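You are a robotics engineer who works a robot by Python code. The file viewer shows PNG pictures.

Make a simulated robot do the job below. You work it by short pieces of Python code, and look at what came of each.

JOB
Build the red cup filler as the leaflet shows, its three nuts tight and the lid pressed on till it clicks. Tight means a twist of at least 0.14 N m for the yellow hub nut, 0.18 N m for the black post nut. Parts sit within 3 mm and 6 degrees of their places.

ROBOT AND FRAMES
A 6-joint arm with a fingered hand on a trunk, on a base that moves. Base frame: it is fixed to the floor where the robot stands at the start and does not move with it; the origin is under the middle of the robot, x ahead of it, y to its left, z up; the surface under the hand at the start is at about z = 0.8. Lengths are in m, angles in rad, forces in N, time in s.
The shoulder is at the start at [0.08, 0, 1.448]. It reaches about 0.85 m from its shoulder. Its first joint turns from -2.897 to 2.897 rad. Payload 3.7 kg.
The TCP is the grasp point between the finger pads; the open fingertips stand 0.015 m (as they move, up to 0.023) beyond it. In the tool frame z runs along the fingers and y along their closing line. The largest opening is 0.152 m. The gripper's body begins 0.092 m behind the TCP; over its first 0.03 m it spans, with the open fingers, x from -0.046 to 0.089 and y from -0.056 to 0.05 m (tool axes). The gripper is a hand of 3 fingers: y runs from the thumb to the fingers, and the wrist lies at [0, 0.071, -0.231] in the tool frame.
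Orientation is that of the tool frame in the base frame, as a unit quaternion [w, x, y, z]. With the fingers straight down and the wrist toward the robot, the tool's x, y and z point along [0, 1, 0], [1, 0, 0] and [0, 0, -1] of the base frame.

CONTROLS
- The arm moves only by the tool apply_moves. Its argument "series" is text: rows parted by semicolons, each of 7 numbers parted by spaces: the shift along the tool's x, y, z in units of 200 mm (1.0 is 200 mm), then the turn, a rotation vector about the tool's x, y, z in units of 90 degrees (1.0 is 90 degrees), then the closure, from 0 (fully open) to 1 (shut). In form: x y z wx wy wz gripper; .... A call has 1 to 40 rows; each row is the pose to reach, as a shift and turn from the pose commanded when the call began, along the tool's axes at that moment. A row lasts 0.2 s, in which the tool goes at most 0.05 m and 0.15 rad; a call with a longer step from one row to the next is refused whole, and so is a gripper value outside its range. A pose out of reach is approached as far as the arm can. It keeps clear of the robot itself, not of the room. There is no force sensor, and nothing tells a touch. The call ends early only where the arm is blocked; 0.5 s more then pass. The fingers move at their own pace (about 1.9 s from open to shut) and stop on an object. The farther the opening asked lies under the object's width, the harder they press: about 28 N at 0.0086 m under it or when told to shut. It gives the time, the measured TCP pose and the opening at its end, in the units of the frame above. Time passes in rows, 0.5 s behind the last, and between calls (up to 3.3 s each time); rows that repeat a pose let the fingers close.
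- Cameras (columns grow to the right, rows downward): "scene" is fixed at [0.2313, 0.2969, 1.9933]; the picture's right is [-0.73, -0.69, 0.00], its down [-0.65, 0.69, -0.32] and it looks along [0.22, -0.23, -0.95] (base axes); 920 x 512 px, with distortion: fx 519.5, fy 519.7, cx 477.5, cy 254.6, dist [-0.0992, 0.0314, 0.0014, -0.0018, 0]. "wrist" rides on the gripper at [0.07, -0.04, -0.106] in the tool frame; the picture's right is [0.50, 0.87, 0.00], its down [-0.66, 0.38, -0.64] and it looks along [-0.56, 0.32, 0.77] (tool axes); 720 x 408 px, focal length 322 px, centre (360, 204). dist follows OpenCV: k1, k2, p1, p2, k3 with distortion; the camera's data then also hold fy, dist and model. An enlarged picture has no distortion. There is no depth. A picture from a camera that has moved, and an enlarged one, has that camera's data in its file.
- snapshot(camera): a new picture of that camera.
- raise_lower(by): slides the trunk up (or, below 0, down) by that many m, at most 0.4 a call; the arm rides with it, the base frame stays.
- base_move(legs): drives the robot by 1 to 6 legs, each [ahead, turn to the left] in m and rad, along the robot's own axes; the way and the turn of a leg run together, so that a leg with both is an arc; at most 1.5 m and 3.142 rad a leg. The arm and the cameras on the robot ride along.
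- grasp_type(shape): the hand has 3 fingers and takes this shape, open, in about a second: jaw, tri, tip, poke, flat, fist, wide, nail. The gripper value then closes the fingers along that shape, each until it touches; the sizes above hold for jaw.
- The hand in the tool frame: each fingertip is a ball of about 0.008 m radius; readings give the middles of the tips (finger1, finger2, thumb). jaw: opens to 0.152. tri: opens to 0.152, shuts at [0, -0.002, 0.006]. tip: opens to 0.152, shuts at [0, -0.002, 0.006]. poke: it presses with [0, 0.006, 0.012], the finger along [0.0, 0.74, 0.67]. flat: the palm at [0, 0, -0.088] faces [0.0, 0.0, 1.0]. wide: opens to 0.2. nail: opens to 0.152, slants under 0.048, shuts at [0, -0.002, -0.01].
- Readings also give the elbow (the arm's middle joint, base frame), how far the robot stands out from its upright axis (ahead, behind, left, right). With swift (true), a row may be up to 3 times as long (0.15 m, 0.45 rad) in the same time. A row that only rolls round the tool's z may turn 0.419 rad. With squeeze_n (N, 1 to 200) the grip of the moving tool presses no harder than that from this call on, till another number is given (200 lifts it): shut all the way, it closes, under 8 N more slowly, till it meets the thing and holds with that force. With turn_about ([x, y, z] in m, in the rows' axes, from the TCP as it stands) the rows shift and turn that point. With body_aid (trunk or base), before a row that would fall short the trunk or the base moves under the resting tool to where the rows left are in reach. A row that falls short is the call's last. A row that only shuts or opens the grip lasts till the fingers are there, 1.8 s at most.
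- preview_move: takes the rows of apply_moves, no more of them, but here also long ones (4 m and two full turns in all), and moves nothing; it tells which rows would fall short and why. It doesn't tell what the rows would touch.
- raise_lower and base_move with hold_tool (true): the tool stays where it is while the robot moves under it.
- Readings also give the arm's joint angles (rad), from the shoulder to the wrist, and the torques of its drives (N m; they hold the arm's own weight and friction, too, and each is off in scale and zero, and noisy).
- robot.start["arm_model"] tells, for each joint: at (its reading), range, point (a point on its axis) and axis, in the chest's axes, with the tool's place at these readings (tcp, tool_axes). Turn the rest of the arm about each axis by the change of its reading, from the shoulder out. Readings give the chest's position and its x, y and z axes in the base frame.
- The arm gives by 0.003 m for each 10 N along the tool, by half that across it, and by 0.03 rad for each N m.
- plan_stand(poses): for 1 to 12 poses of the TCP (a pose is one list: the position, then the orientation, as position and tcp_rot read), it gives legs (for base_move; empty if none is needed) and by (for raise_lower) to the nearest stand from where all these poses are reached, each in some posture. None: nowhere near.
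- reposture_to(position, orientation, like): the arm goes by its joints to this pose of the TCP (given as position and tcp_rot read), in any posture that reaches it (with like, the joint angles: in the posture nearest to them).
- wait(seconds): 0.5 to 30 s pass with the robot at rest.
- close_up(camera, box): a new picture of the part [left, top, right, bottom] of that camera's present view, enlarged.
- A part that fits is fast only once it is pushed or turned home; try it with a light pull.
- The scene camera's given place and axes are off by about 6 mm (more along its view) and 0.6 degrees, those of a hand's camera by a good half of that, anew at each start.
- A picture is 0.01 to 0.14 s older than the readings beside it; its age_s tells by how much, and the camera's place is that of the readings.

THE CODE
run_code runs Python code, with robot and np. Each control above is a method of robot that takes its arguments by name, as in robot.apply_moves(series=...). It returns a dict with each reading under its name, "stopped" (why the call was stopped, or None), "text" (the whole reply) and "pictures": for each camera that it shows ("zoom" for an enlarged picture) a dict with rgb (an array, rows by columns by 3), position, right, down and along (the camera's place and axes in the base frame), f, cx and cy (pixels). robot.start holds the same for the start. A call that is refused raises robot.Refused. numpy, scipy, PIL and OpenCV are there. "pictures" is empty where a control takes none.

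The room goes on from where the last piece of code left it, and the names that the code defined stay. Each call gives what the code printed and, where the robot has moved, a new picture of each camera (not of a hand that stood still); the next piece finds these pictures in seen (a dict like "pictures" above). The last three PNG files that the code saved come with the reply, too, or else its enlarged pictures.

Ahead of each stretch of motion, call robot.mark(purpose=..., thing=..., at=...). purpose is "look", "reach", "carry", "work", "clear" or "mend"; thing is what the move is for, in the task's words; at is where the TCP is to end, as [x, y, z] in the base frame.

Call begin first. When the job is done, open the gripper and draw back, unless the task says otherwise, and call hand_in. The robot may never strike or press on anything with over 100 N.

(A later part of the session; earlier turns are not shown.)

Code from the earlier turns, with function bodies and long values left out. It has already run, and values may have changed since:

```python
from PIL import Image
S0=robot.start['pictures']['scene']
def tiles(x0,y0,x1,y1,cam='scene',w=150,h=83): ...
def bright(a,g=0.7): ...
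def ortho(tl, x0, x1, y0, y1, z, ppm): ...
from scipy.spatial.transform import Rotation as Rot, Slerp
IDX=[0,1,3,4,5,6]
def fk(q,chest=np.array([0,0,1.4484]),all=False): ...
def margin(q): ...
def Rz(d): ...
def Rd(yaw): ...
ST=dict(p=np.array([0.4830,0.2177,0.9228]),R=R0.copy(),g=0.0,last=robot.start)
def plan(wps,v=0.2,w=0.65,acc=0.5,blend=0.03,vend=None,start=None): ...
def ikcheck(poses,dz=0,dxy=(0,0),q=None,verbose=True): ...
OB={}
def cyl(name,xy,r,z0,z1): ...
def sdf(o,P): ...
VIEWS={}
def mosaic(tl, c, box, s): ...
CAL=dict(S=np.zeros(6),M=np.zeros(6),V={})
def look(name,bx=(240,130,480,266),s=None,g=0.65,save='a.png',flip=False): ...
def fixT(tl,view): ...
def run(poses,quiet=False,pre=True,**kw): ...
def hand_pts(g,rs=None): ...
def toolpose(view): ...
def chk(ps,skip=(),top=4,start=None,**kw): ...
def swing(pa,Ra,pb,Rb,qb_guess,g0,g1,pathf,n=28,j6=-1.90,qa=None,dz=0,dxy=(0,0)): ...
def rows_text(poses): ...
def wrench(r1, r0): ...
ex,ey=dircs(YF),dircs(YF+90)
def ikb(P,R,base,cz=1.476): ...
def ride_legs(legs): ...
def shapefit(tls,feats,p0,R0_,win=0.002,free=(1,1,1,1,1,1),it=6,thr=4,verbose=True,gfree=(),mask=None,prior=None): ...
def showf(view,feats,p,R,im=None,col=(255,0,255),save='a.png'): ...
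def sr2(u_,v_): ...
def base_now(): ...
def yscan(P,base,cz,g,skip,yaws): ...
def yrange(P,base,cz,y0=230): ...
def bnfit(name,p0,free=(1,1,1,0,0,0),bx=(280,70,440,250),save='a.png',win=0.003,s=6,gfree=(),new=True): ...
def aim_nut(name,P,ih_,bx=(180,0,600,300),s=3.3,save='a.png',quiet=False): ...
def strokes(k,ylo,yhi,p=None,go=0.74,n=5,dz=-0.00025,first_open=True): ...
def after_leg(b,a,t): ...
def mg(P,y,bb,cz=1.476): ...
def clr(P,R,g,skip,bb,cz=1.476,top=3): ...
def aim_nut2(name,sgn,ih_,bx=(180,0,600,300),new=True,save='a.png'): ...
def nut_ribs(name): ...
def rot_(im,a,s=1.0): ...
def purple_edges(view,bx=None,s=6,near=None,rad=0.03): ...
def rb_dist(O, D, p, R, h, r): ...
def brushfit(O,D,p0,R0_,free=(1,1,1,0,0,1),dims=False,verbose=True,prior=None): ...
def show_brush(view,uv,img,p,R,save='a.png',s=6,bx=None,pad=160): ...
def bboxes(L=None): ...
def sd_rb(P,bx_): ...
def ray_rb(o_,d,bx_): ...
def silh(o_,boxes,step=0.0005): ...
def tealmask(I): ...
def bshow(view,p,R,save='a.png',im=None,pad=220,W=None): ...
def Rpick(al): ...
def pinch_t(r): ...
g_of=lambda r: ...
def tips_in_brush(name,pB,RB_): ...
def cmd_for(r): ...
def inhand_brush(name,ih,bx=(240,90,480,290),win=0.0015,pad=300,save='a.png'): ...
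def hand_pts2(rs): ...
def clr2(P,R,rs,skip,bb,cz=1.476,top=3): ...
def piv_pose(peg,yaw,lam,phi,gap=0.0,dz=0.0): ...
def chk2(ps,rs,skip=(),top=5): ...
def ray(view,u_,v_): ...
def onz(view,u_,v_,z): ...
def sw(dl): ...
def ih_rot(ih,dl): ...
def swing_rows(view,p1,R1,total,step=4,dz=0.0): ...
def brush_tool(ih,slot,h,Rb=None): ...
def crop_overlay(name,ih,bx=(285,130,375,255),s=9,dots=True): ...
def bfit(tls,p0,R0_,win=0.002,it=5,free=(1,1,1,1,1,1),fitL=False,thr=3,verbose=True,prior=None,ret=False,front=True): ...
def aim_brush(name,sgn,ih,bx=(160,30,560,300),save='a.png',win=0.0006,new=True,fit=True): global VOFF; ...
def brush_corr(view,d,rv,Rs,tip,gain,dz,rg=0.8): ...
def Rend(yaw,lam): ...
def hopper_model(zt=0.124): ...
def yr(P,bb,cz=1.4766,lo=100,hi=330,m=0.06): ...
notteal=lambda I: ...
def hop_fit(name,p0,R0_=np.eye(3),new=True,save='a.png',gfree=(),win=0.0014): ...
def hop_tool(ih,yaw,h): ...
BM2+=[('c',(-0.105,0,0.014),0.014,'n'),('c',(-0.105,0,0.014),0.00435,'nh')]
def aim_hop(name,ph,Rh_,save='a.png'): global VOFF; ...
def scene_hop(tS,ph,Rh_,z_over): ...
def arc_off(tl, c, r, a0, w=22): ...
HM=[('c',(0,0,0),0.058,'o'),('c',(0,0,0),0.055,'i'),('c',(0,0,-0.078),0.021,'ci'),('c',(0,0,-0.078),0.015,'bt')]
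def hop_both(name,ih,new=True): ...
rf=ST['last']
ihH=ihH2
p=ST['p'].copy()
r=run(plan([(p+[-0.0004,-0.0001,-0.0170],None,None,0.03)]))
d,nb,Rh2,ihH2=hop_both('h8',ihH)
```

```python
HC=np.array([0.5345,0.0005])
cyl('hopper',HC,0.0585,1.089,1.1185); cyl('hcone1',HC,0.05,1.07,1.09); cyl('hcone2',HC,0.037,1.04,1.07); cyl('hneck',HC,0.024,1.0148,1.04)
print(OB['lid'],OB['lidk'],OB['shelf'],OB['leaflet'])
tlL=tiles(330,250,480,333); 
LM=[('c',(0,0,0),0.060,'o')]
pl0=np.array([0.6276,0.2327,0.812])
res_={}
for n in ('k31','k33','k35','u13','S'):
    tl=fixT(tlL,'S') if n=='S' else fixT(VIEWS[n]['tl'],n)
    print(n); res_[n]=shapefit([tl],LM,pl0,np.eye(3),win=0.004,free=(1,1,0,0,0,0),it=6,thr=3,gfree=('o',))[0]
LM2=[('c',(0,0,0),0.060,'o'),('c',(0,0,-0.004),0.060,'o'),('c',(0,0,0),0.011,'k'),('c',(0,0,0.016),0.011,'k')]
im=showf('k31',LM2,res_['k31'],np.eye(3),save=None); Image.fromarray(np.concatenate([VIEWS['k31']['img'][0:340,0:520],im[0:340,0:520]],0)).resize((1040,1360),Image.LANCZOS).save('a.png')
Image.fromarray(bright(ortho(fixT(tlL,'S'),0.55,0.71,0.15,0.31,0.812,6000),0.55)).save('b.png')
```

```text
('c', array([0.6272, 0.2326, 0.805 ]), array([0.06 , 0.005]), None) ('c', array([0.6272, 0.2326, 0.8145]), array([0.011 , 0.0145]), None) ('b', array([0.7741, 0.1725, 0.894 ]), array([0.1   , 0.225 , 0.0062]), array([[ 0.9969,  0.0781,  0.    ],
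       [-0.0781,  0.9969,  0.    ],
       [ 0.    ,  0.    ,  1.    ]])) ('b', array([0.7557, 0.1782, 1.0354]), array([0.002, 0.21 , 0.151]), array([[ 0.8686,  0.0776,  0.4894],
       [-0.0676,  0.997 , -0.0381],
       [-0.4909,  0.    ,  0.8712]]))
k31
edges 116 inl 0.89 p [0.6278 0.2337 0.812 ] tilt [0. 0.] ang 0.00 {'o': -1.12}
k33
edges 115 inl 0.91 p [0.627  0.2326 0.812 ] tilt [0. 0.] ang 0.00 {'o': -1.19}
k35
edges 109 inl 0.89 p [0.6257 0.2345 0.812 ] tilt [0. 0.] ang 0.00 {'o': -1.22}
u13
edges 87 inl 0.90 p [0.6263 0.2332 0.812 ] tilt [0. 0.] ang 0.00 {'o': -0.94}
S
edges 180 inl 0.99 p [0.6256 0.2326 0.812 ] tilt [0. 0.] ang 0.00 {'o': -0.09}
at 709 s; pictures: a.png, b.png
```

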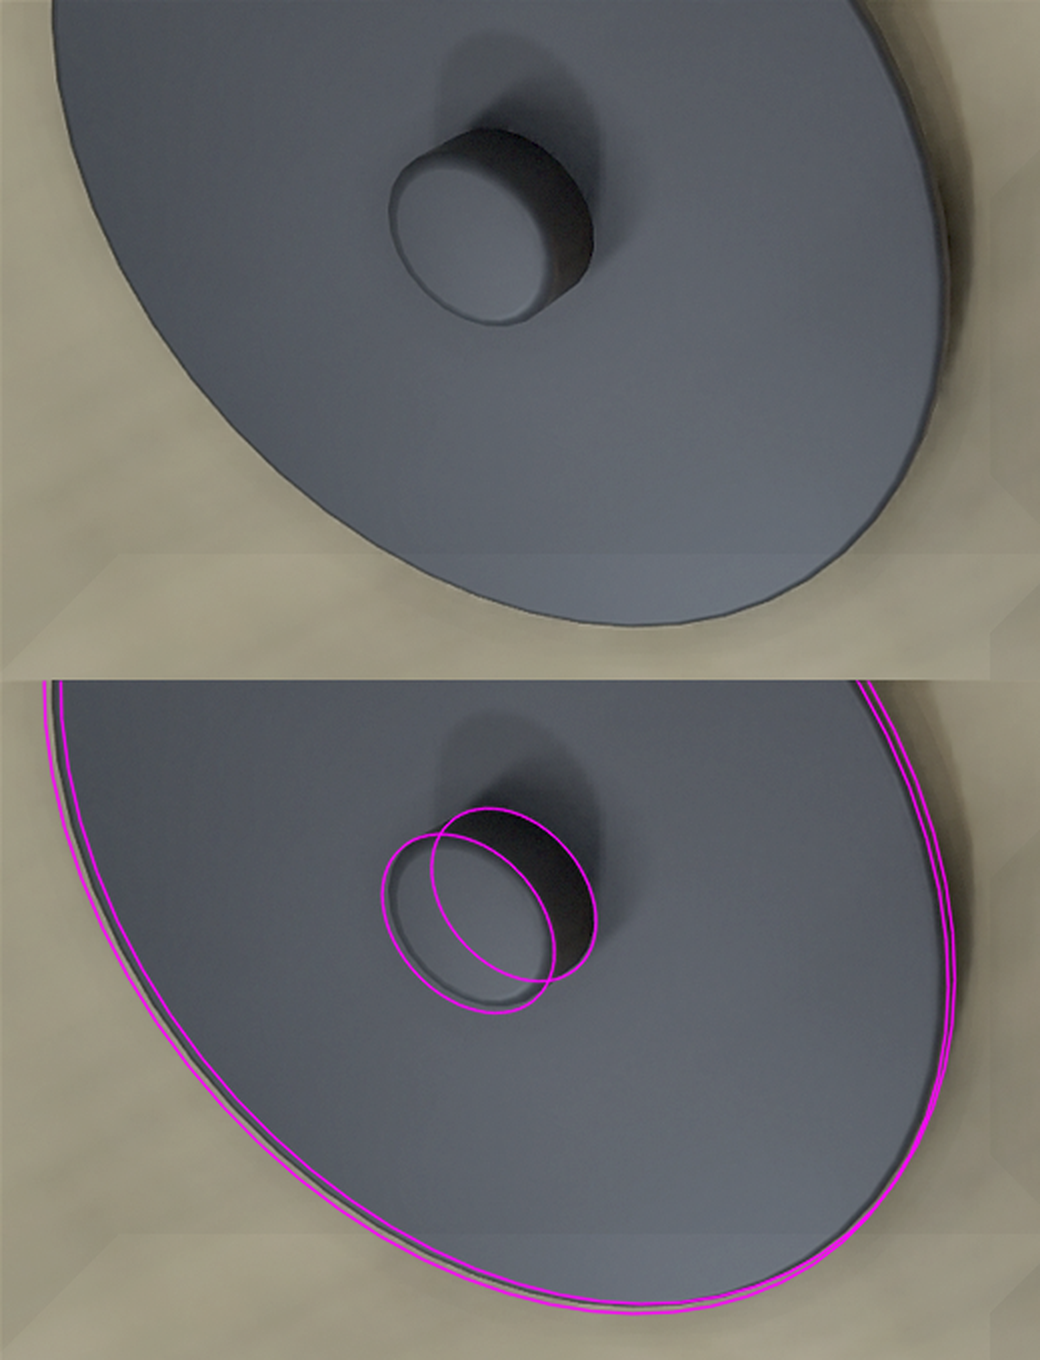

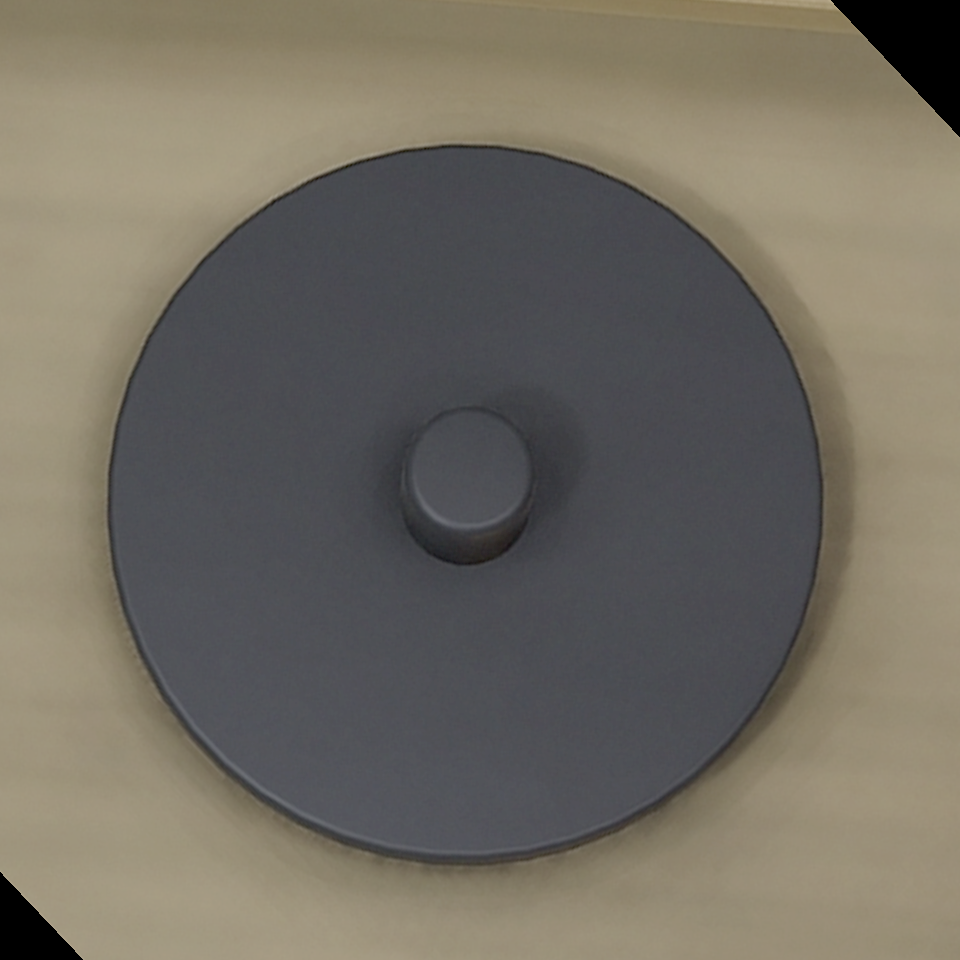

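```python
LK=np.array([0.6268,0.2331,0.8265])
b=base_now()
for lam in (0,5,8,12):
    out=[]
    for y in list(range(100,180,15))+list(range(195,345,10)):
        R=Rot.from_rotvec(-np.radians(lam)*ey).as_matrix()@Rd(y); P=LK-[0,0,0.006]-R@np.array([0,0,0.004])
        pts,rad,nm=hand_pts(0.76); PP=pts@R.T+P
        w=min((lambda d:(round(d.min()*1000),n+':'+nm[d.argmin()]))(sdf(o_,PP)-rad) for n,o_ in OB.items() if n not in ('lid','lidk','table'))
        out.append('%d:%d %s'%(y,w[0],w[1].replace('leaflet','lf').replace('shelf','sh')))
    print(lam,' | '.join(out))
```

```text
0 100:5 sh:f1.2 | 115:15 sh:f1.2 | 130:5 sh:f2.2 | 145:-2 sh:f2.2 | 160:-5 sh:f2.2 | 175:-6 sh:f2.2 | 195:-9 lf:cam | 205:-17 lf:cam | 215:-15 lf:cam | 225:-11 lf:cam | 235:-10 lf:cam | 245:-11 lf:cam | 255:-14 lf:cam | 265:-18 lf:cam | 275:-10 lf:cam | 285:-6 sh:f0.2 | 295:-6 sh:f0.2 | 305:-6 sh:f0.2 | 315:-5 sh:f0.2 | 325:-2 sh:f0.2 | 335:2 sh:f0.2
5 100:9 sh:f1.2 | 115:16 deck:cam | 130:7 deck:cam | 145:2 sh:f2.2 | 160:-3 sh:f2.2 | 175:-5 sh:f2.2 | 195:-2 sh:f2.2 | 205:-4 lf:cam | 215:-10 lf:cam | 225:-14 lf:cam | 235:-15 lf:cam | 245:-14 lf:cam | 255:-11 lf:cam | 265:-5 lf:cam | 275:-2 sh:f0.2 | 285:-4 sh:f0.2 | 295:-5 sh:f0.2 | 305:-4 sh:f0.2 | 315:-2 sh:f0.2 | 325:2 sh:f0.2 | 335:7 sh:f0.2
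8 100:11 sh:f1.2 | 115:17 deck:cam | 130:7 deck:cam | 145:4 sh:f2.2 | 160:0 sh:f2.2 | 175:-2 sh:f2.2 | 195:1 sh:f2.2 | 205:3 lf:cam | 215:-2 lf:cam | 225:-6 lf:cam | 235:-7 lf:cam | 245:-6 lf:cam | 255:-3 lf:cam | 265:3 lf:cam | 275:1 sh:f0.2 | 285:-1 sh:f0.2 | 295:-2 sh:f0.2 | 305:-1 sh:f0.2 | 315:1 sh:f0.2 | 325:4 sh:f0.2 | 335:8 sh:f0.2
12 100:14 sh:f1.2 | 115:17 deck:cam | 130:7 deck:cam | 145:4 deck:cam | 160:1 sh:f2.2 | 175:-1 sh:f2.2 | 195:2 sh:f2.2 | 205:5 sh:f2.2 | 215:8 lf:cam | 225:5 lf:cam | 235:4 lf:cam | 245:1 bnL:wrist | 255:-1 bnL:wrist | 265:2 bnL:wrist | 275:2 sh:f0.2 | 285:0 sh:f0.2 | 295:-1 sh:f0.2 | 305:0 sh:f0.2 | 315:2 sh:f0.2 | 325:5 sh:f0.2 | 335:11 sh:f0.2
at 709 s; pictures: none, as the robot has not moved
```

```python
def yrn(P,bb,cz=1.4766,m=0.06):
    ok=[y for y in range(40,200,4) if (lambda q,e: e<5e-4 and margin(q)>m and q[3]>0.45 and q[6]<0)(*ikb(P,Rd(y),bb,cz))]
    return (min(ok),max(ok)) if ok else None
def forearm(P,R,bb,cz):
    q,e=ikb(P,R,bb,cz); _,_,J,_=fk(q,np.zeros(3),True); J=J@Rz(bb[2]).T+[bb[0],bb[1],cz]
    A=np.array([J[2]+(J[4]-J[2])*t for t in np.linspace(0,1,14)]+[J[1]+(J[2]-J[1])*t for t in np.linspace(0,1,8)])
    w=min((round((sdf(o_,A).min()-0.06)*1000),n) for n,o_ in OB.items()); return q,e,w
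for a,t in [(0.09,0),(0.12,0),(0.12,0.4),(0.15,0.5),(0.15,0.8),(0.18,0.7),(0.18,1.0),(0.22,1.0),(0.22,1.2)]:
    bb=after_leg(b,a,t); best=None
    for cz in np.arange(1.476,1.05,-0.02):
        q,e,w=forearm(LK-[0,0,0.002],Rd(115.4),bb,cz)
        if e<3e-4 and q[3]>0.55: best=(round(cz,3),round(margin(q),2),w); break
    print((a,t),np.round(bb,3),'pick',best,'place',[yrn(np.array([0.5345,0.0005,z]),bb) for z in (1.135,1.165)])
```

```text
(0.09, 0) [ 0.055 -0.06  30.273] pick (np.float64(1.236), np.float64(0.32), (55, 'bridgeP')) place [(140, 164), (164, 164)]
(0.12, 0) [ 0.081 -0.045 30.273] pick (np.float64(1.316), np.float64(0.44), (68, 'bridgeP')) place [(148, 164), None]
(0.12, 0.4) [ 0.066 -0.026 53.191] pick (np.float64(1.296), np.float64(0.47), (76, 'bridgeP')) place [(128, 156), (148, 156)]
(0.15, 0.5) [ 0.083 -0.001 58.921] pick (np.float64(1.336), np.float64(0.54), (84, 'bridgeP')) place [(124, 152), (148, 152)]
(0.15, 0.8) [ 0.064  0.011 76.11 ] pick (np.float64(1.276), np.float64(0.49), (85, 'bridgeP')) place [(108, 152), (120, 152)]
(0.18, 0.7) [ 0.089  0.03  70.38 ] pick (np.float64(1.356), np.float64(0.55), (94, 'leaflet')) place [(116, 148), (132, 148)]
(0.18, 1.0) [ 0.066  0.042 87.569] pick (np.float64(1.276), np.float64(0.55), (92, 'bridgeP')) place [(100, 148), (108, 148)]
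(0.22, 1.0) [ 0.086  0.075 87.569] pick (np.float64(1.336), np.float64(0.57), (94, 'leaflet')) place [(96, 144), (108, 144)]
(0.22, 1.2) [ 0.066  0.082 99.028] pick (np.float64(1.256), np.float64(0.55), (94, 'leaflet')) place [(88, 148), (96, 144)]
at 709 s; pictures: none, as the robot has not moved
```

```python
for a,t in [(0.13,0.45),(0.13,0.52),(0.14,0.55)]:
    bb=after_leg(b,a,t); best=None
    for cz in np.arange(1.476,1.05,-0.01):
        q,e,w=forearm(LK-[0,0,0.002],Rd(115.4),bb,cz)
        if e<3e-4 and q[3]>0.55: best=(round(cz,3),round(margin(q),2),w); break
    print((a,t),np.round(bb,3),'pick',best,'place',[yrn(np.array([0.5345,0.0005,z]),bb) for z in (1.13,1.15,1.16)])
p=ST['p'].copy()
robot.mark(purpose='clear',thing='clear hopper',at=[float(v) for v in p+[0,0,0.04]])
r=run([(p+[0,0,0.0008],ST['R'],0.1)]+plan([(p+[0,0,0.042],None,0.1,0.1)],start=(p+[0,0,0.0008],ST['R'],0.1)))
ph3,Rh3,_=hop_fit('h9',np.array([0.535,0.0035,1.118])); d,nb,pb=aim_hop('h9',ph3,Rh3,save='b.png'); print('rim above plate',(ph3-pb)*1000)
```

```text
(0.13, 0.45) [ 0.071 -0.017 56.056] pick (np.float64(1.306), np.float64(0.48), (78, 'bridgeP')) place [(124, 156), (132, 156), (140, 156)]
(0.13, 0.52) [ 0.068 -0.014 60.067] pick (np.float64(1.296), np.float64(0.48), (79, 'bridgeP')) place [(120, 156), (128, 156), (136, 152)]
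(0.14, 0.55) [ 0.073 -0.006 61.786] pick (np.float64(1.316), np.float64(0.53), (84, 'bridgeP')) place [(120, 156), (128, 152), (136, 152)]
t 711.7 pos [0.5336 0.0016 1.1517] err mm [ 1.8  5.2 -1.9] rot err deg [0.05 0.61 0.36] w 0.1342 stopped None
h9 mount [ 0.0693 -0.0393 -0.1064]
edges 318 inl 0.98 p [0.5346 0.0026 1.1192] tilt [ 0.1  -0.02] ang 0.00 {}
edges 603 inl 0.99 p [0.5345 0.0026 1.1192] tilt [ 0.09 -0.02] ang 0.00 {}
in hand [ 1.13 -1.55 33.35] [-0.11 -0.77]
edges 452 inl 0.96 p [0.5354 0.0024 1.0158] tilt [0. 0.] ang 85.08 {}
nut - model [-104.82   -0.52   14.  ]
neck bottom - hole [ -1.02   0.21 -20.58] tilt [ 0.09 -0.02] view off [0.2 1.6 1. ]
rim above plate [ -0.8191   0.1652 103.4159]
at 712 s; pictures: scene, wrist, a.png, b.png
```

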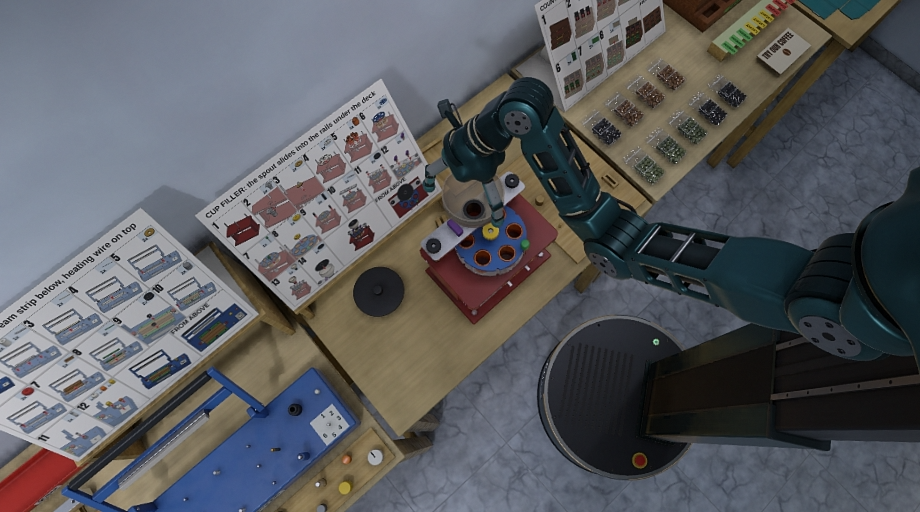

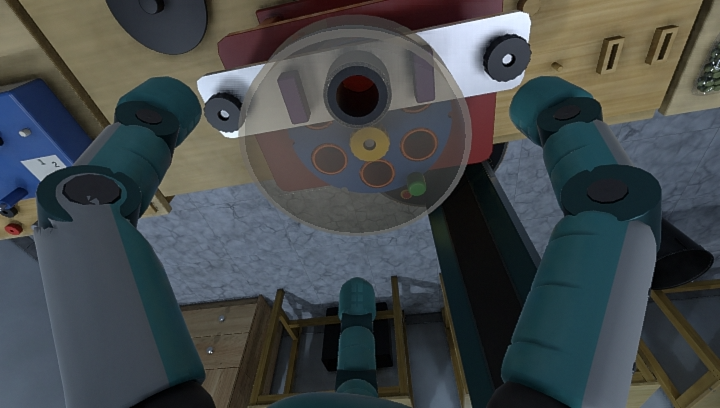

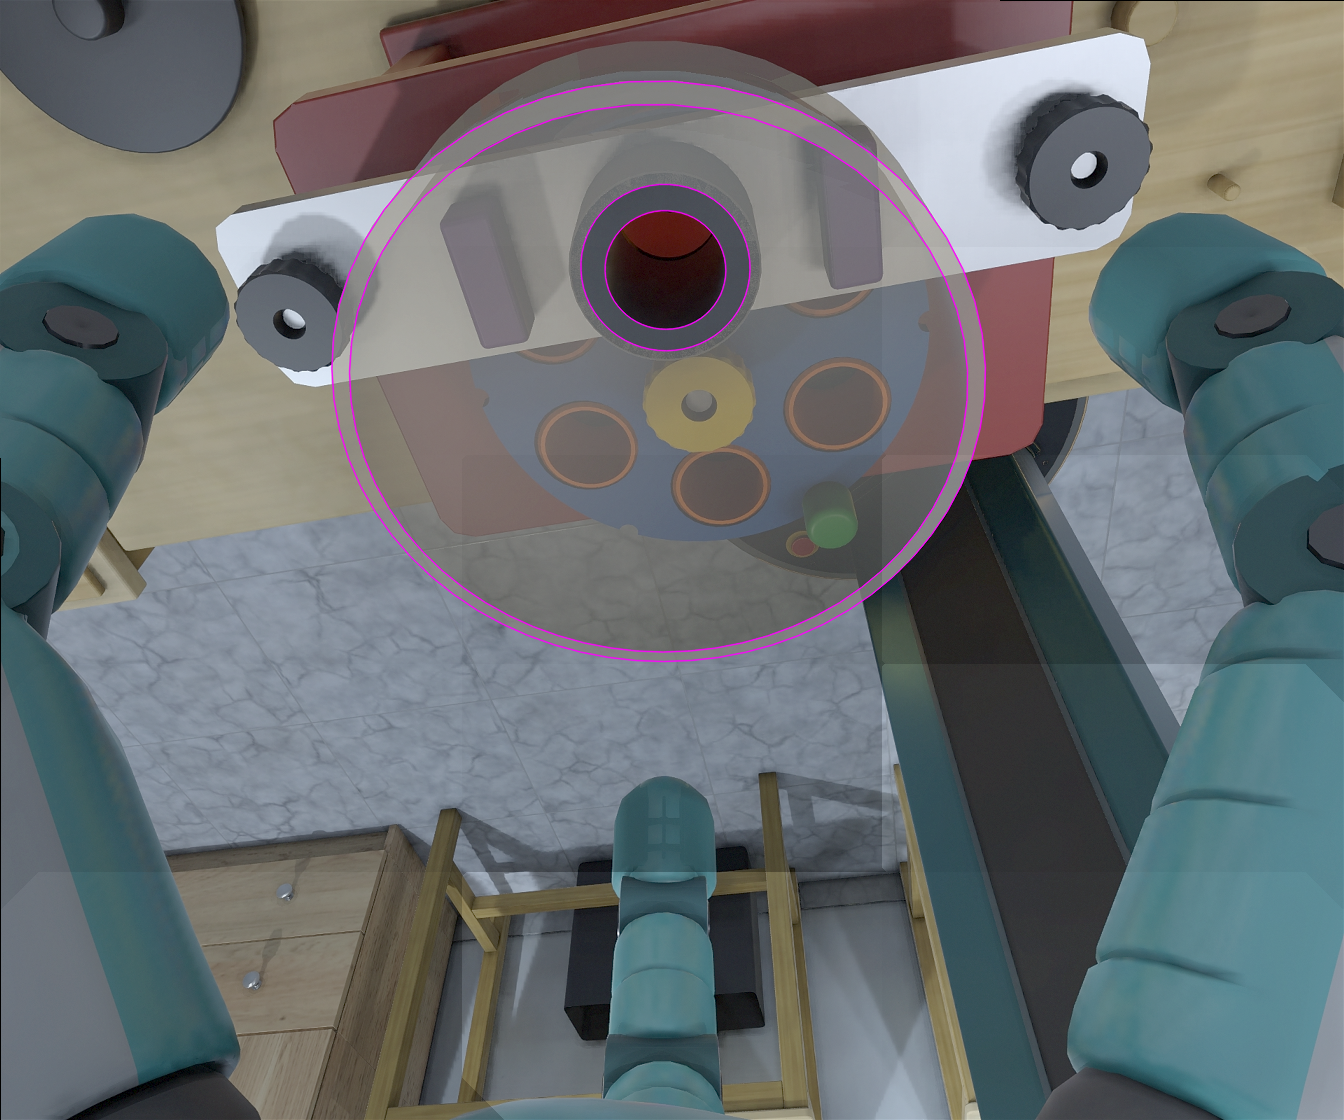

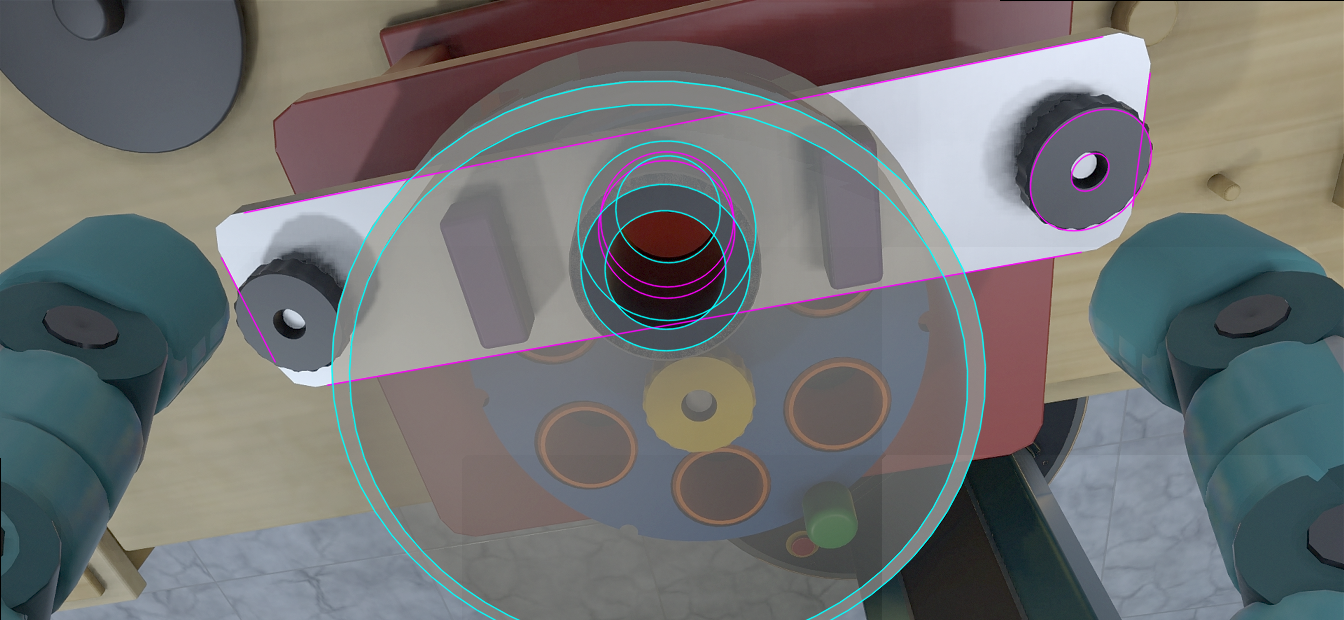

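```python
HREL=ph3-pb
b=base_now(); A_,T_=0.13,0.5; sweep=[]
for s in np.linspace(0,1,15):
    bb=after_leg(b,A_*s,T_*s if s>0 else 0); D=Rz(bb[2]-b[2]); sweep.append((np.array([bb[0],bb[1],0])+D@(ST['p']-[b[0],b[1],0]),D@ST['R'],ST['g']))
chk2(sweep,(0.077,)*3); print(sweep[-1][0],bb, max(s[0][0] for s in sweep))
robot.mark(purpose='reach',thing='black lid',at=[float(v) for v in LK])
ride_legs([(A_,T_)]); b=base_now(); print(b,ST['p'],ST['last']['joint angles'])
```

```text
clear: hopper 21mm(f0.0,5), hcone1 49mm(f0.0,7), hcone2 69mm(f0.0,9), hneck 99mm(f0.0,11), brR 109mm(f0.0,5)
[0.5068 0.3401 1.1536] (np.float64(0.06890711207502714), np.float64(-0.014872957262539468), np.float64(58.92082452743289)) 0.5427527519548222
t 714.0 pos [0.5101 0.3431 1.1524] err mm [-0.8  6.3 -1.4] rot err deg [-0.05  0.39  0.3 ] w 0.1342 stopped None
chest [ 0.0703 -0.0154  1.4768] [0.0638, -0.0162, 1.026]
(np.float64(0.0703), np.float64(-0.0154), np.float64(58.48596305104296)) [0.5109 0.3368 1.1538] [0.494, 0.623, 0.0, 1.744, 0.466, -1.778, 2.642]
at 714 s; pictures: scene, wrist
```

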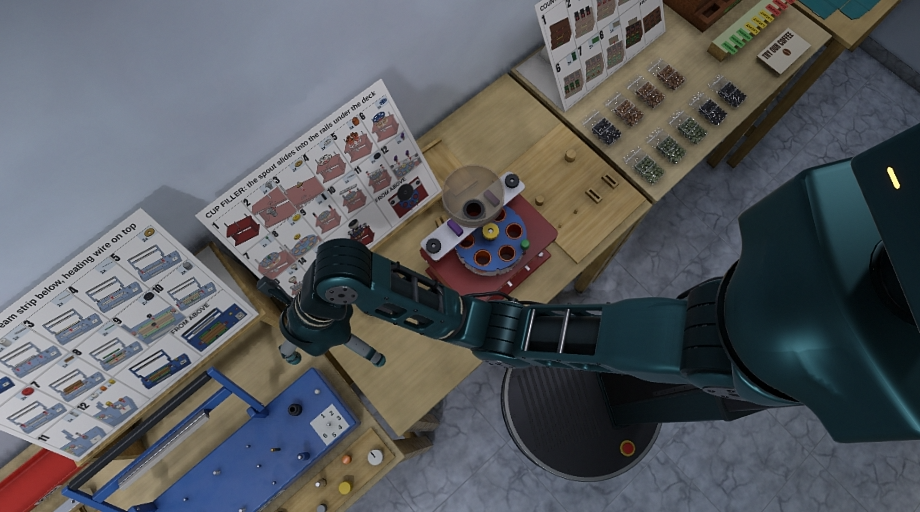

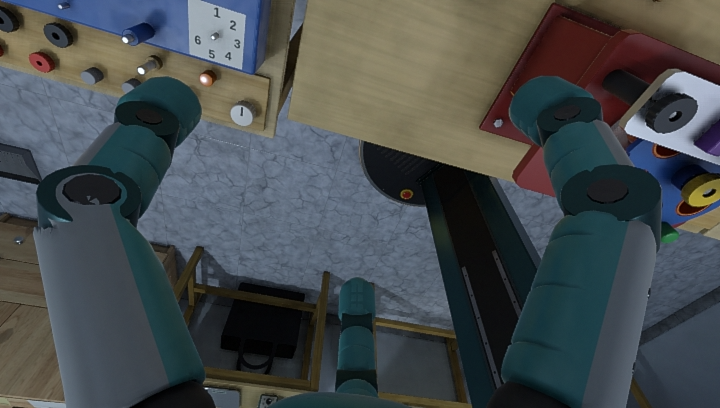

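```python
tlM=tiles(400,150,570,310); tS=fixT(tlM,'S')
pbS,RbS=shapefit([tS],BM2[:-2],np.array([0.536,0.0014,1.0148]),Rz(85),win=0.002,free=(1,1,0,0,0,1),it=6,thr=2.5)
pHS,RHS=shapefit([tS],HM,pbS+HREL,np.eye(3),win=0.0012,free=(1,1,0,1,1,0),it=5,thr=2.5); print((pHS-pbS)*1000)
Image.fromarray(bright(mosaic(tlM,S0,(405,155,565,305),6),0.65)).save('a.png')
pa=ST['p'].copy(); pbb=np.array([0.612,0.2345,1.037]); Rb_=Rd(115.4)
qb,e=ikb(pbb,Rb_,b); print(qb[IDX].round(2),e,margin(qb))
for mid,j6 in (([0.56,0.30,1.12],-1.9),([0.585,0.30,1.11],-1.9),([0.60,0.30,1.10],-1.9)):
    mid=np.array(mid)
    pf=lambda t,mid=mid: (lambda s:(1-s)**2*pa+2*s*(1-s)*(2*mid-(pa+pbb)/2)+s*s*pbb)(t*t*(3-2*t))
    sw_=swing(pa,ST['R'],pbb,Rb_,qb,ST['g'],0.76,pf,n=34,j6=j6)
    chk(sw_,top=4); qs,_=ikcheck(sw_)
    Rs_=[ST['R']]+[w[1] for w in sw_]; print('max step',max(Rot.from_matrix(Rs_[i].T@Rs_[i+1]).magnitude() for i in range(len(sw_))),'max lean',max(np.degrees(np.arccos(-w[1][2,2])) for w in sw_))
```

```text
edges 475 inl 0.99 p [0.5361 0.0012 1.0148] tilt [0. 0.] ang 85.10 {}
edges 666 inl 0.99 p [0.5355 0.0011 1.1182] tilt [ 0.06 -0.12] ang 0.00 {}
[ -0.541   -0.0358 103.4159]
[ 0.54  0.78  0.95 -0.71 -1.72 -1.65] 2.216692898572424e-07 0.28576577245253754
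rows 102 ik err 0.0000 margin 0.11 end q [ 0.54  0.79  0.95 -0.71 -1.72 -1.65] max dq 0.06
clear: bnL 70mm(f2.2,row 83), bridgeP 74mm(f2.2,row 86), postL 81mm(f2.2,row 83), hopper 87mm(cam,row 97)
rows 34 ik err 0.0000 margin 0.11 end q [ 0.54  0.79  0.95 -0.71 -1.72 -1.65] max dq 0.17
max step 0.18026382762831847 max lean 60.68516718186169
rows 102 ik err 0.0000 margin 0.11 end q [ 0.54  0.79  0.95 -0.71 -1.72 -1.65] max dq 0.06
clear: bnL 72mm(f2.2,row 83), bridgeP 75mm(f2.2,row 86), postL 83mm(f2.2,row 83), hopper 88mm(cam,row 98)
rows 34 ik err 0.0000 margin 0.11 end q [ 0.54  0.79  0.95 -0.71 -1.72 -1.65] max dq 0.16
max step 0.17695187343159532 max lean 57.76444936033839
rows 102 ik err 0.0000 margin 0.11 end q [ 0.54  0.79  0.95 -0.71 -1.72 -1.65] max dq 0.06
clear: bnL 73mm(f2.2,row 83), bridgeP 75mm(f2.2,row 85), postL 84mm(f2.2,row 83), hopper 88mm(cam,row 98)
rows 34 ik err 0.0000 margin 0.11 end q [ 0.54  0.79  0.95 -0.71 -1.72 -1.65] max dq 0.15
max step 0.17445324169054274 max lean 55.13291069184612
at 714 s; pictures: a.png
```

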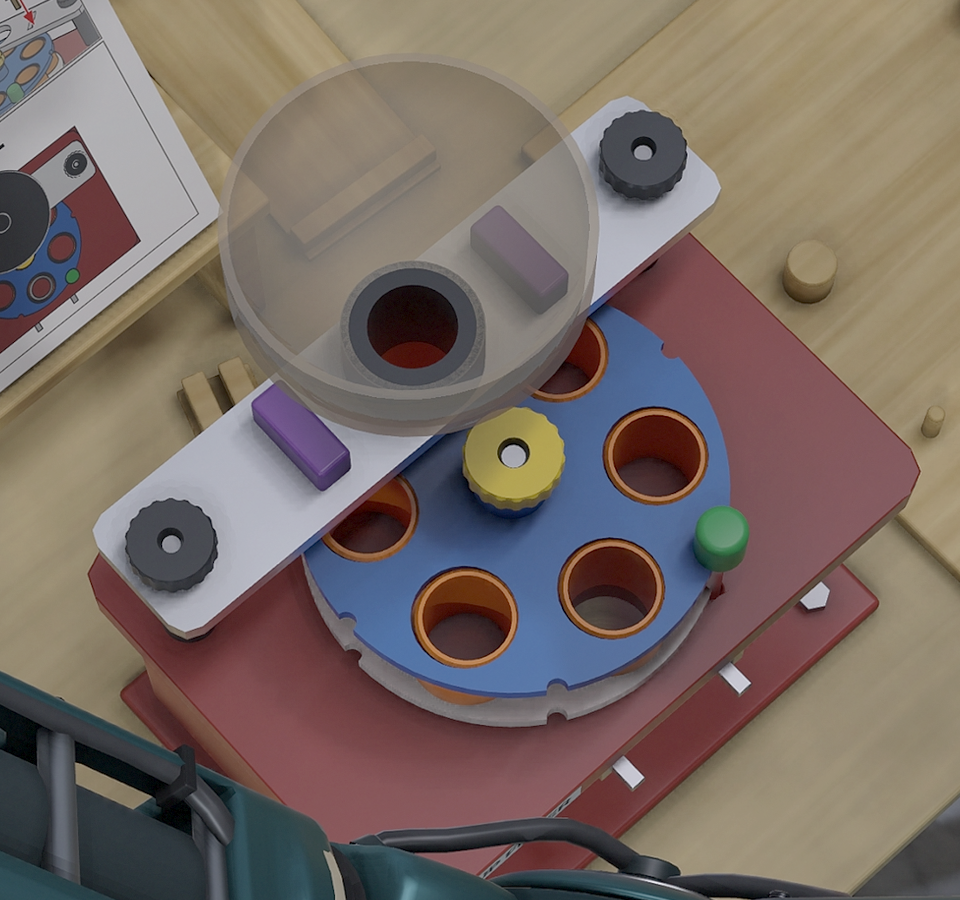

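```python
mid=np.array([0.60,0.30,1.10]); pf=lambda t: (lambda s:(1-s)**2*pa+2*s*(1-s)*(2*mid-(pa+pbb)/2)+s*s*pbb)(t*t*(3-2*t))
dn=swing(pa,ST['R'],pbb,Rb_,qb,ST['g'],0.76,pf,n=300,j6=-1.9)
Rs_=[ST['R']]+[w[1] for w in dn]; S_=np.cumsum([Rot.from_matrix(Rs_[i].T@Rs_[i+1]).magnitude() for i in range(len(dn))]); print(S_[-1])
n=int(np.ceil(S_[-1]/0.128))+1; wts=np.r_[0.5,np.ones(n-2),0.5]; tt=np.cumsum(wts)/wts.sum()*S_[-1]
sw_=[dn[min(np.searchsorted(S_,t_-1e-9),len(dn)-1)] for t_ in tt]; sw_[-1]=dn[-1]
Rs_=[ST['R']]+[w[1] for w in sw_]; ms=max(Rot.from_matrix(Rs_[i].T@Rs_[i+1]).magnitude() for i in range(len(sw_))); print(len(sw_),'max step',ms)
chk(sw_,top=4); qs,e=ikcheck(sw_)
fa=[]
for q in qs:
    _,_,J,_=fk(q,np.zeros(3),True); J=J@Rz(b[2]).T+[b[0],b[1],1.4768]; A=np.array([J[2]+(J[4]-J[2])*t for t in np.linspace(0,1,14)])
    fa.append(min((round((sdf(o_,A).min()-0.06)*1000),n_) for n_,o_ in OB.items()))
print('forearm',min(fa))
for dz in (0.06,0.12,0.15,0.175): print(dz,clr(pbb-[0,0,dz],Rb_,0.76,(),b,1.4768-dz),forearm(pbb-[0,0,dz],Rb_,b,1.4768-dz)[2])
print(robot.preview_move(series=rows_text(sw_))['text'])
```

```text
4.390918830740239
36 max step 0.1375667817033771
rows 108 ik err 0.0000 margin 0.11 end q [ 0.54  0.79  0.95 -0.71 -1.72 -1.65] max dq 0.05
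clear: bnL 73mm(f2.2,row 85), bridgeP 75mm(f2.2,row 86), postL 84mm(f2.2,row 85), hopper 88mm(cam,row 100)
rows 36 ik err 0.0000 margin 0.11 end q [ 0.54  0.79  0.95 -0.71 -1.72 -1.65] max dq 0.14
forearm (162, 'hopper')
0.06 e 0.0 mg 0.29 q3 0.95 [(62, 'bnL:cam'), (71, 'postL:cam'), (73, 'bridgeP:cam')] (142, 'hopper')
0.12 e 0.0 mg 0.29 q3 0.95 [(24, 'bnL:cam'), (26, 'bridgeP:cam'), (36, 'postL:cam')] (120, 'bnL')
0.15 e 0.0 mg 0.29 q3 0.95 [(20, 'bridgeP:cam'), (24, 'bnL:cam'), (28, 'spL:cam')] (99, 'bridgeP')
0.175 e 0.0 mg 0.29 q3 0.95 [(21, 'lidk:f2.0'), (28, 'bridgeP:cam'), (28, 'shelf:f1.2')] (85, 'bridgeP')
every row is in reach
fingertips at the last pose, as now bent (base frame): [[0.535, 0.246, 1.029], [0.654, 0.303, 1.028], [0.644, 0.171, 1.029]]
at 714 s; pictures: scene, wrist
```

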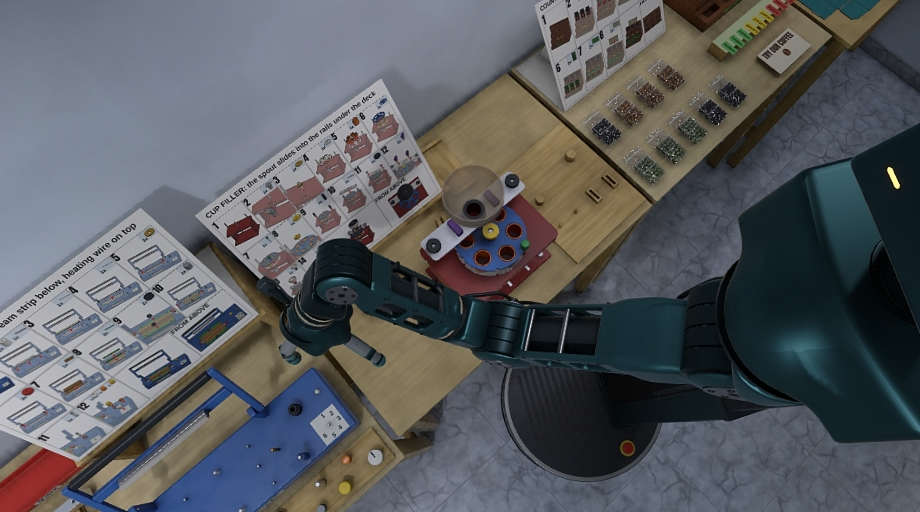

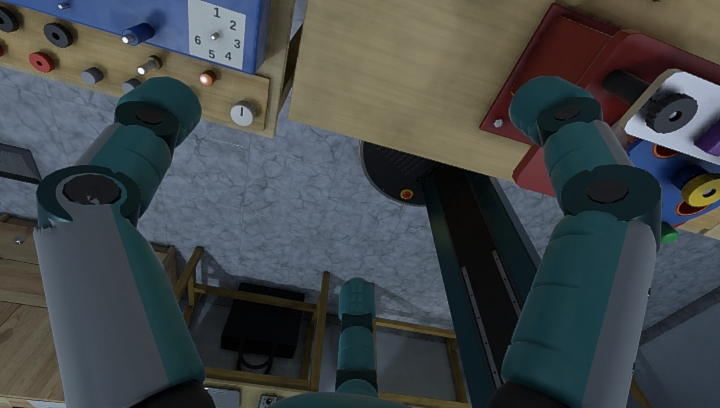

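```python
r=robot.snapshot(camera='scene'); im=r['pictures']['scene']['rgb']
Image.fromarray(im).resize((1380,768),Image.LANCZOS).save('a.png')
r=robot.close_up(camera='scene',box=[330,240,490,330]); Image.fromarray(bright(r['pictures']['zoom']['rgb'],0.6)).save('b.png')
chk(sw_)
print(np.array([np.r_[p,g] for p,R,g in sw_])[::3])
```

```text
rows 108 ik err 0.0000 margin 0.11 end q [ 0.54  0.79  0.95 -0.71 -1.72 -1.65] max dq 0.05
clear: bnL 73mm(f2.2,row 85), bridgeP 75mm(f2.2,row 86), postL 84mm(f2.2,row 85), hopper 88mm(cam,row 100)
[[0.511  0.3368 1.1538 0.1088]
 [0.5171 0.3357 1.1514 0.1616]
 [0.5316 0.3325 1.1453 0.2188]
 [0.5525 0.3266 1.1352 0.2804]
 [0.5751 0.3174 1.1216 0.3442]
 [0.5928 0.3064 1.1075 0.4014]
 [0.6051 0.2942 1.0935 0.4542]
 [0.613  0.2802 1.0788 0.5092]
 [0.6164 0.2646 1.0638 0.5686]
 [0.6158 0.25   1.0504 0.6302]
 [0.6134 0.2392 1.041  0.6918]
 [0.6121 0.2348 1.0373 0.7424]]
at 714 s; pictures: a.png, b.png
```

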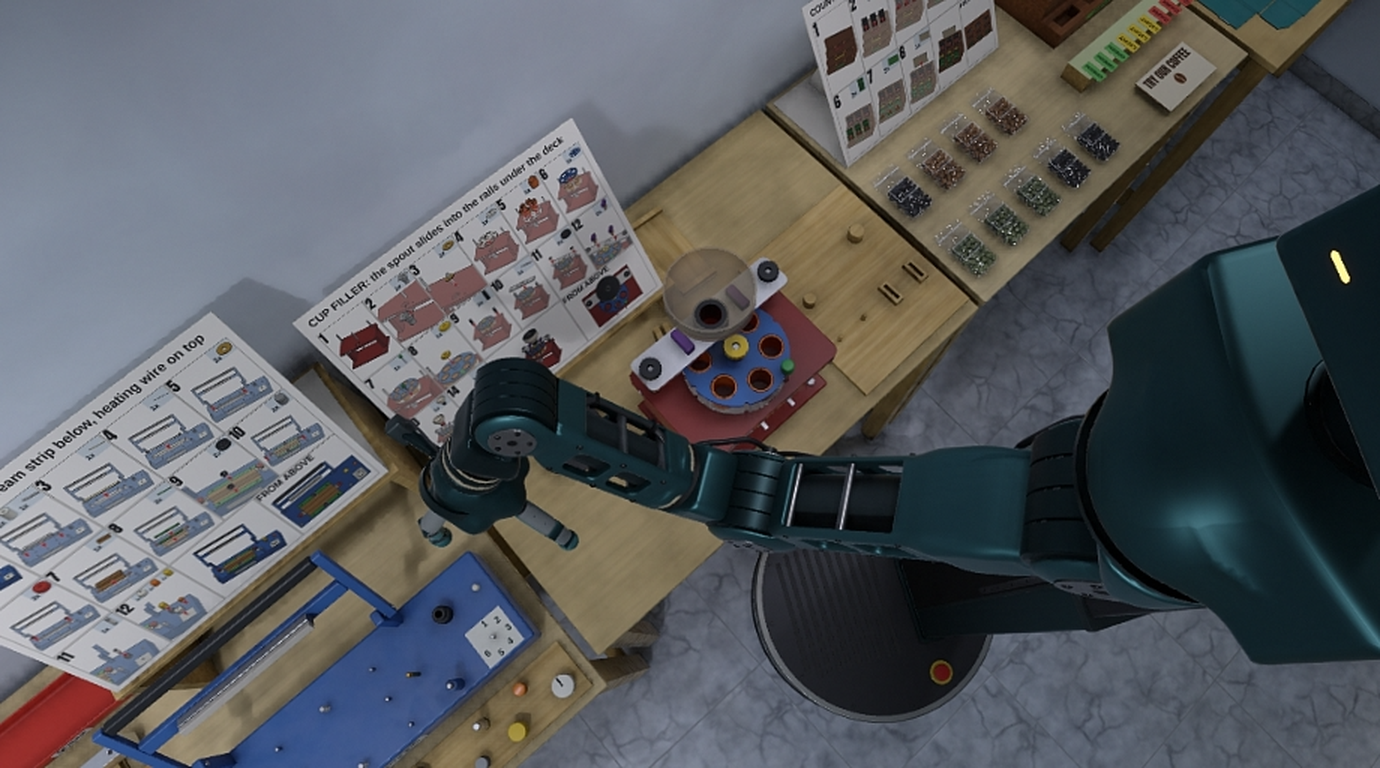

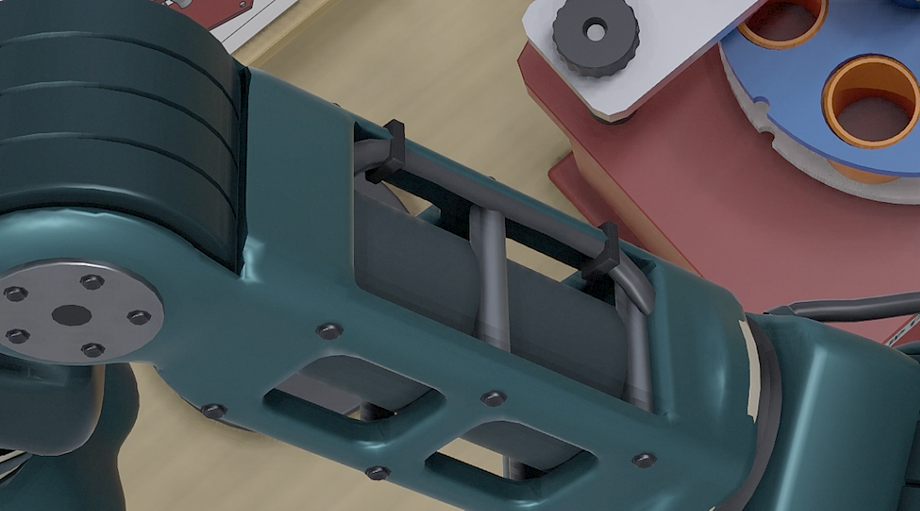

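```python
robot.mark(purpose='reach',thing='black lid',at=[0.6268,0.2331,0.825])
r=run(sw_)
print(clr(ST['p']+[0,0,-0.175],ST['R'],ST['g'],(),base_now(),cz=1.4768-0.175,top=6))
for dz in np.arange(0,-0.18,-0.025): print(round(dz,3),clr(ST['p']+[0,0,dz],ST['R'],ST['g'],(),base_now(),cz=1.4768+dz,top=3))
```

```text
t 721.6 pos [0.6099 0.2416 1.0353] err mm [-2.1  7.1 -1.7] rot err deg [-0.13  0.56  0.48] w 0.0359 stopped None
e 0.0 mg 0.29 q3 0.93 [(21, 'lidk:f2.0'), (28, 'bridgeP:cam'), (28, 'shelf:f1.2'), (28, 'spL:cam'), (29, 'deck:cam'), (32, 'leaflet:f1.2')]
0.0 e 0.0 mg 0.29 q3 0.93 [(92, 'hopper:cam'), (97, 'bridgeP:f2.1'), (105, 'bnL:f2.1')]
-0.025 e 0.0 mg 0.29 q3 0.93 [(85, 'hopper:cam'), (89, 'bridgeP:f2.1'), (93, 'leaflet:f1.1')]
-0.05 e 0.0 mg 0.29 q3 0.93 [(71, 'bnL:cam'), (80, 'postL:cam'), (81, 'bridgeP:f2.2')]
-0.075 e 0.0 mg 0.29 q3 0.93 [(50, 'bnL:cam'), (60, 'bridgeP:cam'), (60, 'postL:cam')]
-0.1 e 0.0 mg 0.29 q3 0.93 [(32, 'bnL:cam'), (39, 'bridgeP:cam'), (44, 'postL:cam')]
-0.125 e 0.0 mg 0.29 q3 0.93 [(24, 'bnL:cam'), (24, 'bridgeP:cam'), (35, 'postL:cam')]
-0.15 e 0.0 mg 0.29 q3 0.93 [(20, 'bridgeP:cam'), (24, 'bnL:cam'), (28, 'spL:cam')]
-0.175 e 0.0 mg 0.29 q3 0.93 [(21, 'lidk:f2.0'), (28, 'bridgeP:cam'), (28, 'shelf:f1.2')]
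at 722 s; pictures: scene, wrist
```

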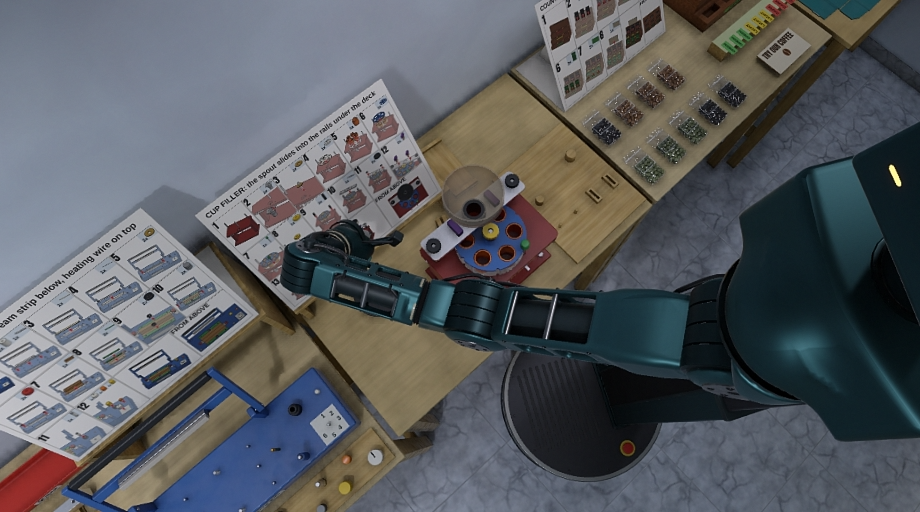

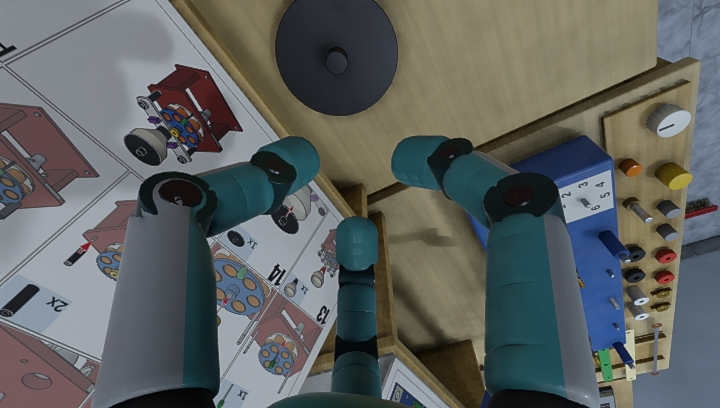

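```python
r=robot.close_up(camera='wrist',box=[110,70,330,290]); Image.fromarray(bright(r['pictures']['zoom']['rgb'],0.7)).rotate(180).save('b.png')
look('L0',bx=(240,0,480,136),save='a.png'); CAL['V']['L0']=np.zeros(6)
print(toolpose('L0'), ST['p'])
tl=fixT(VIEWS['L0']['tl'],'L0')
LD=[('c',(0,0,0),0.0598,'d')]; LKm=[('c',(0,0,0.0165),0.010,'k')]
pl,Rl=shapefit([tl],LD,np.array([0.6272,0.2326,0.810]),np.eye(3),win=0.008,free=(1,1,0,0,0,0),it=7,gfree=('d',),mask=notteal)
showf('L0',LD+LKm,pl,Rl,save='c.png');
```

```text
L0 mount [ 0.0714 -0.0411 -0.1036]
(array([0.6097, 0.2406, 1.0338]), array([[-0.8998, -0.4362, -0.0063],
       [-0.4362,  0.8998, -0.0027],
       [ 0.0068,  0.0004, -1.    ]])) [0.612  0.2345 1.037 ]
edges 132 inl 1.00 p [0.6276 0.2325 0.81  ] tilt [0. 0.] ang 0.00 {'d': -0.3}
at 722 s; pictures: b.png, a.png, c.png
```

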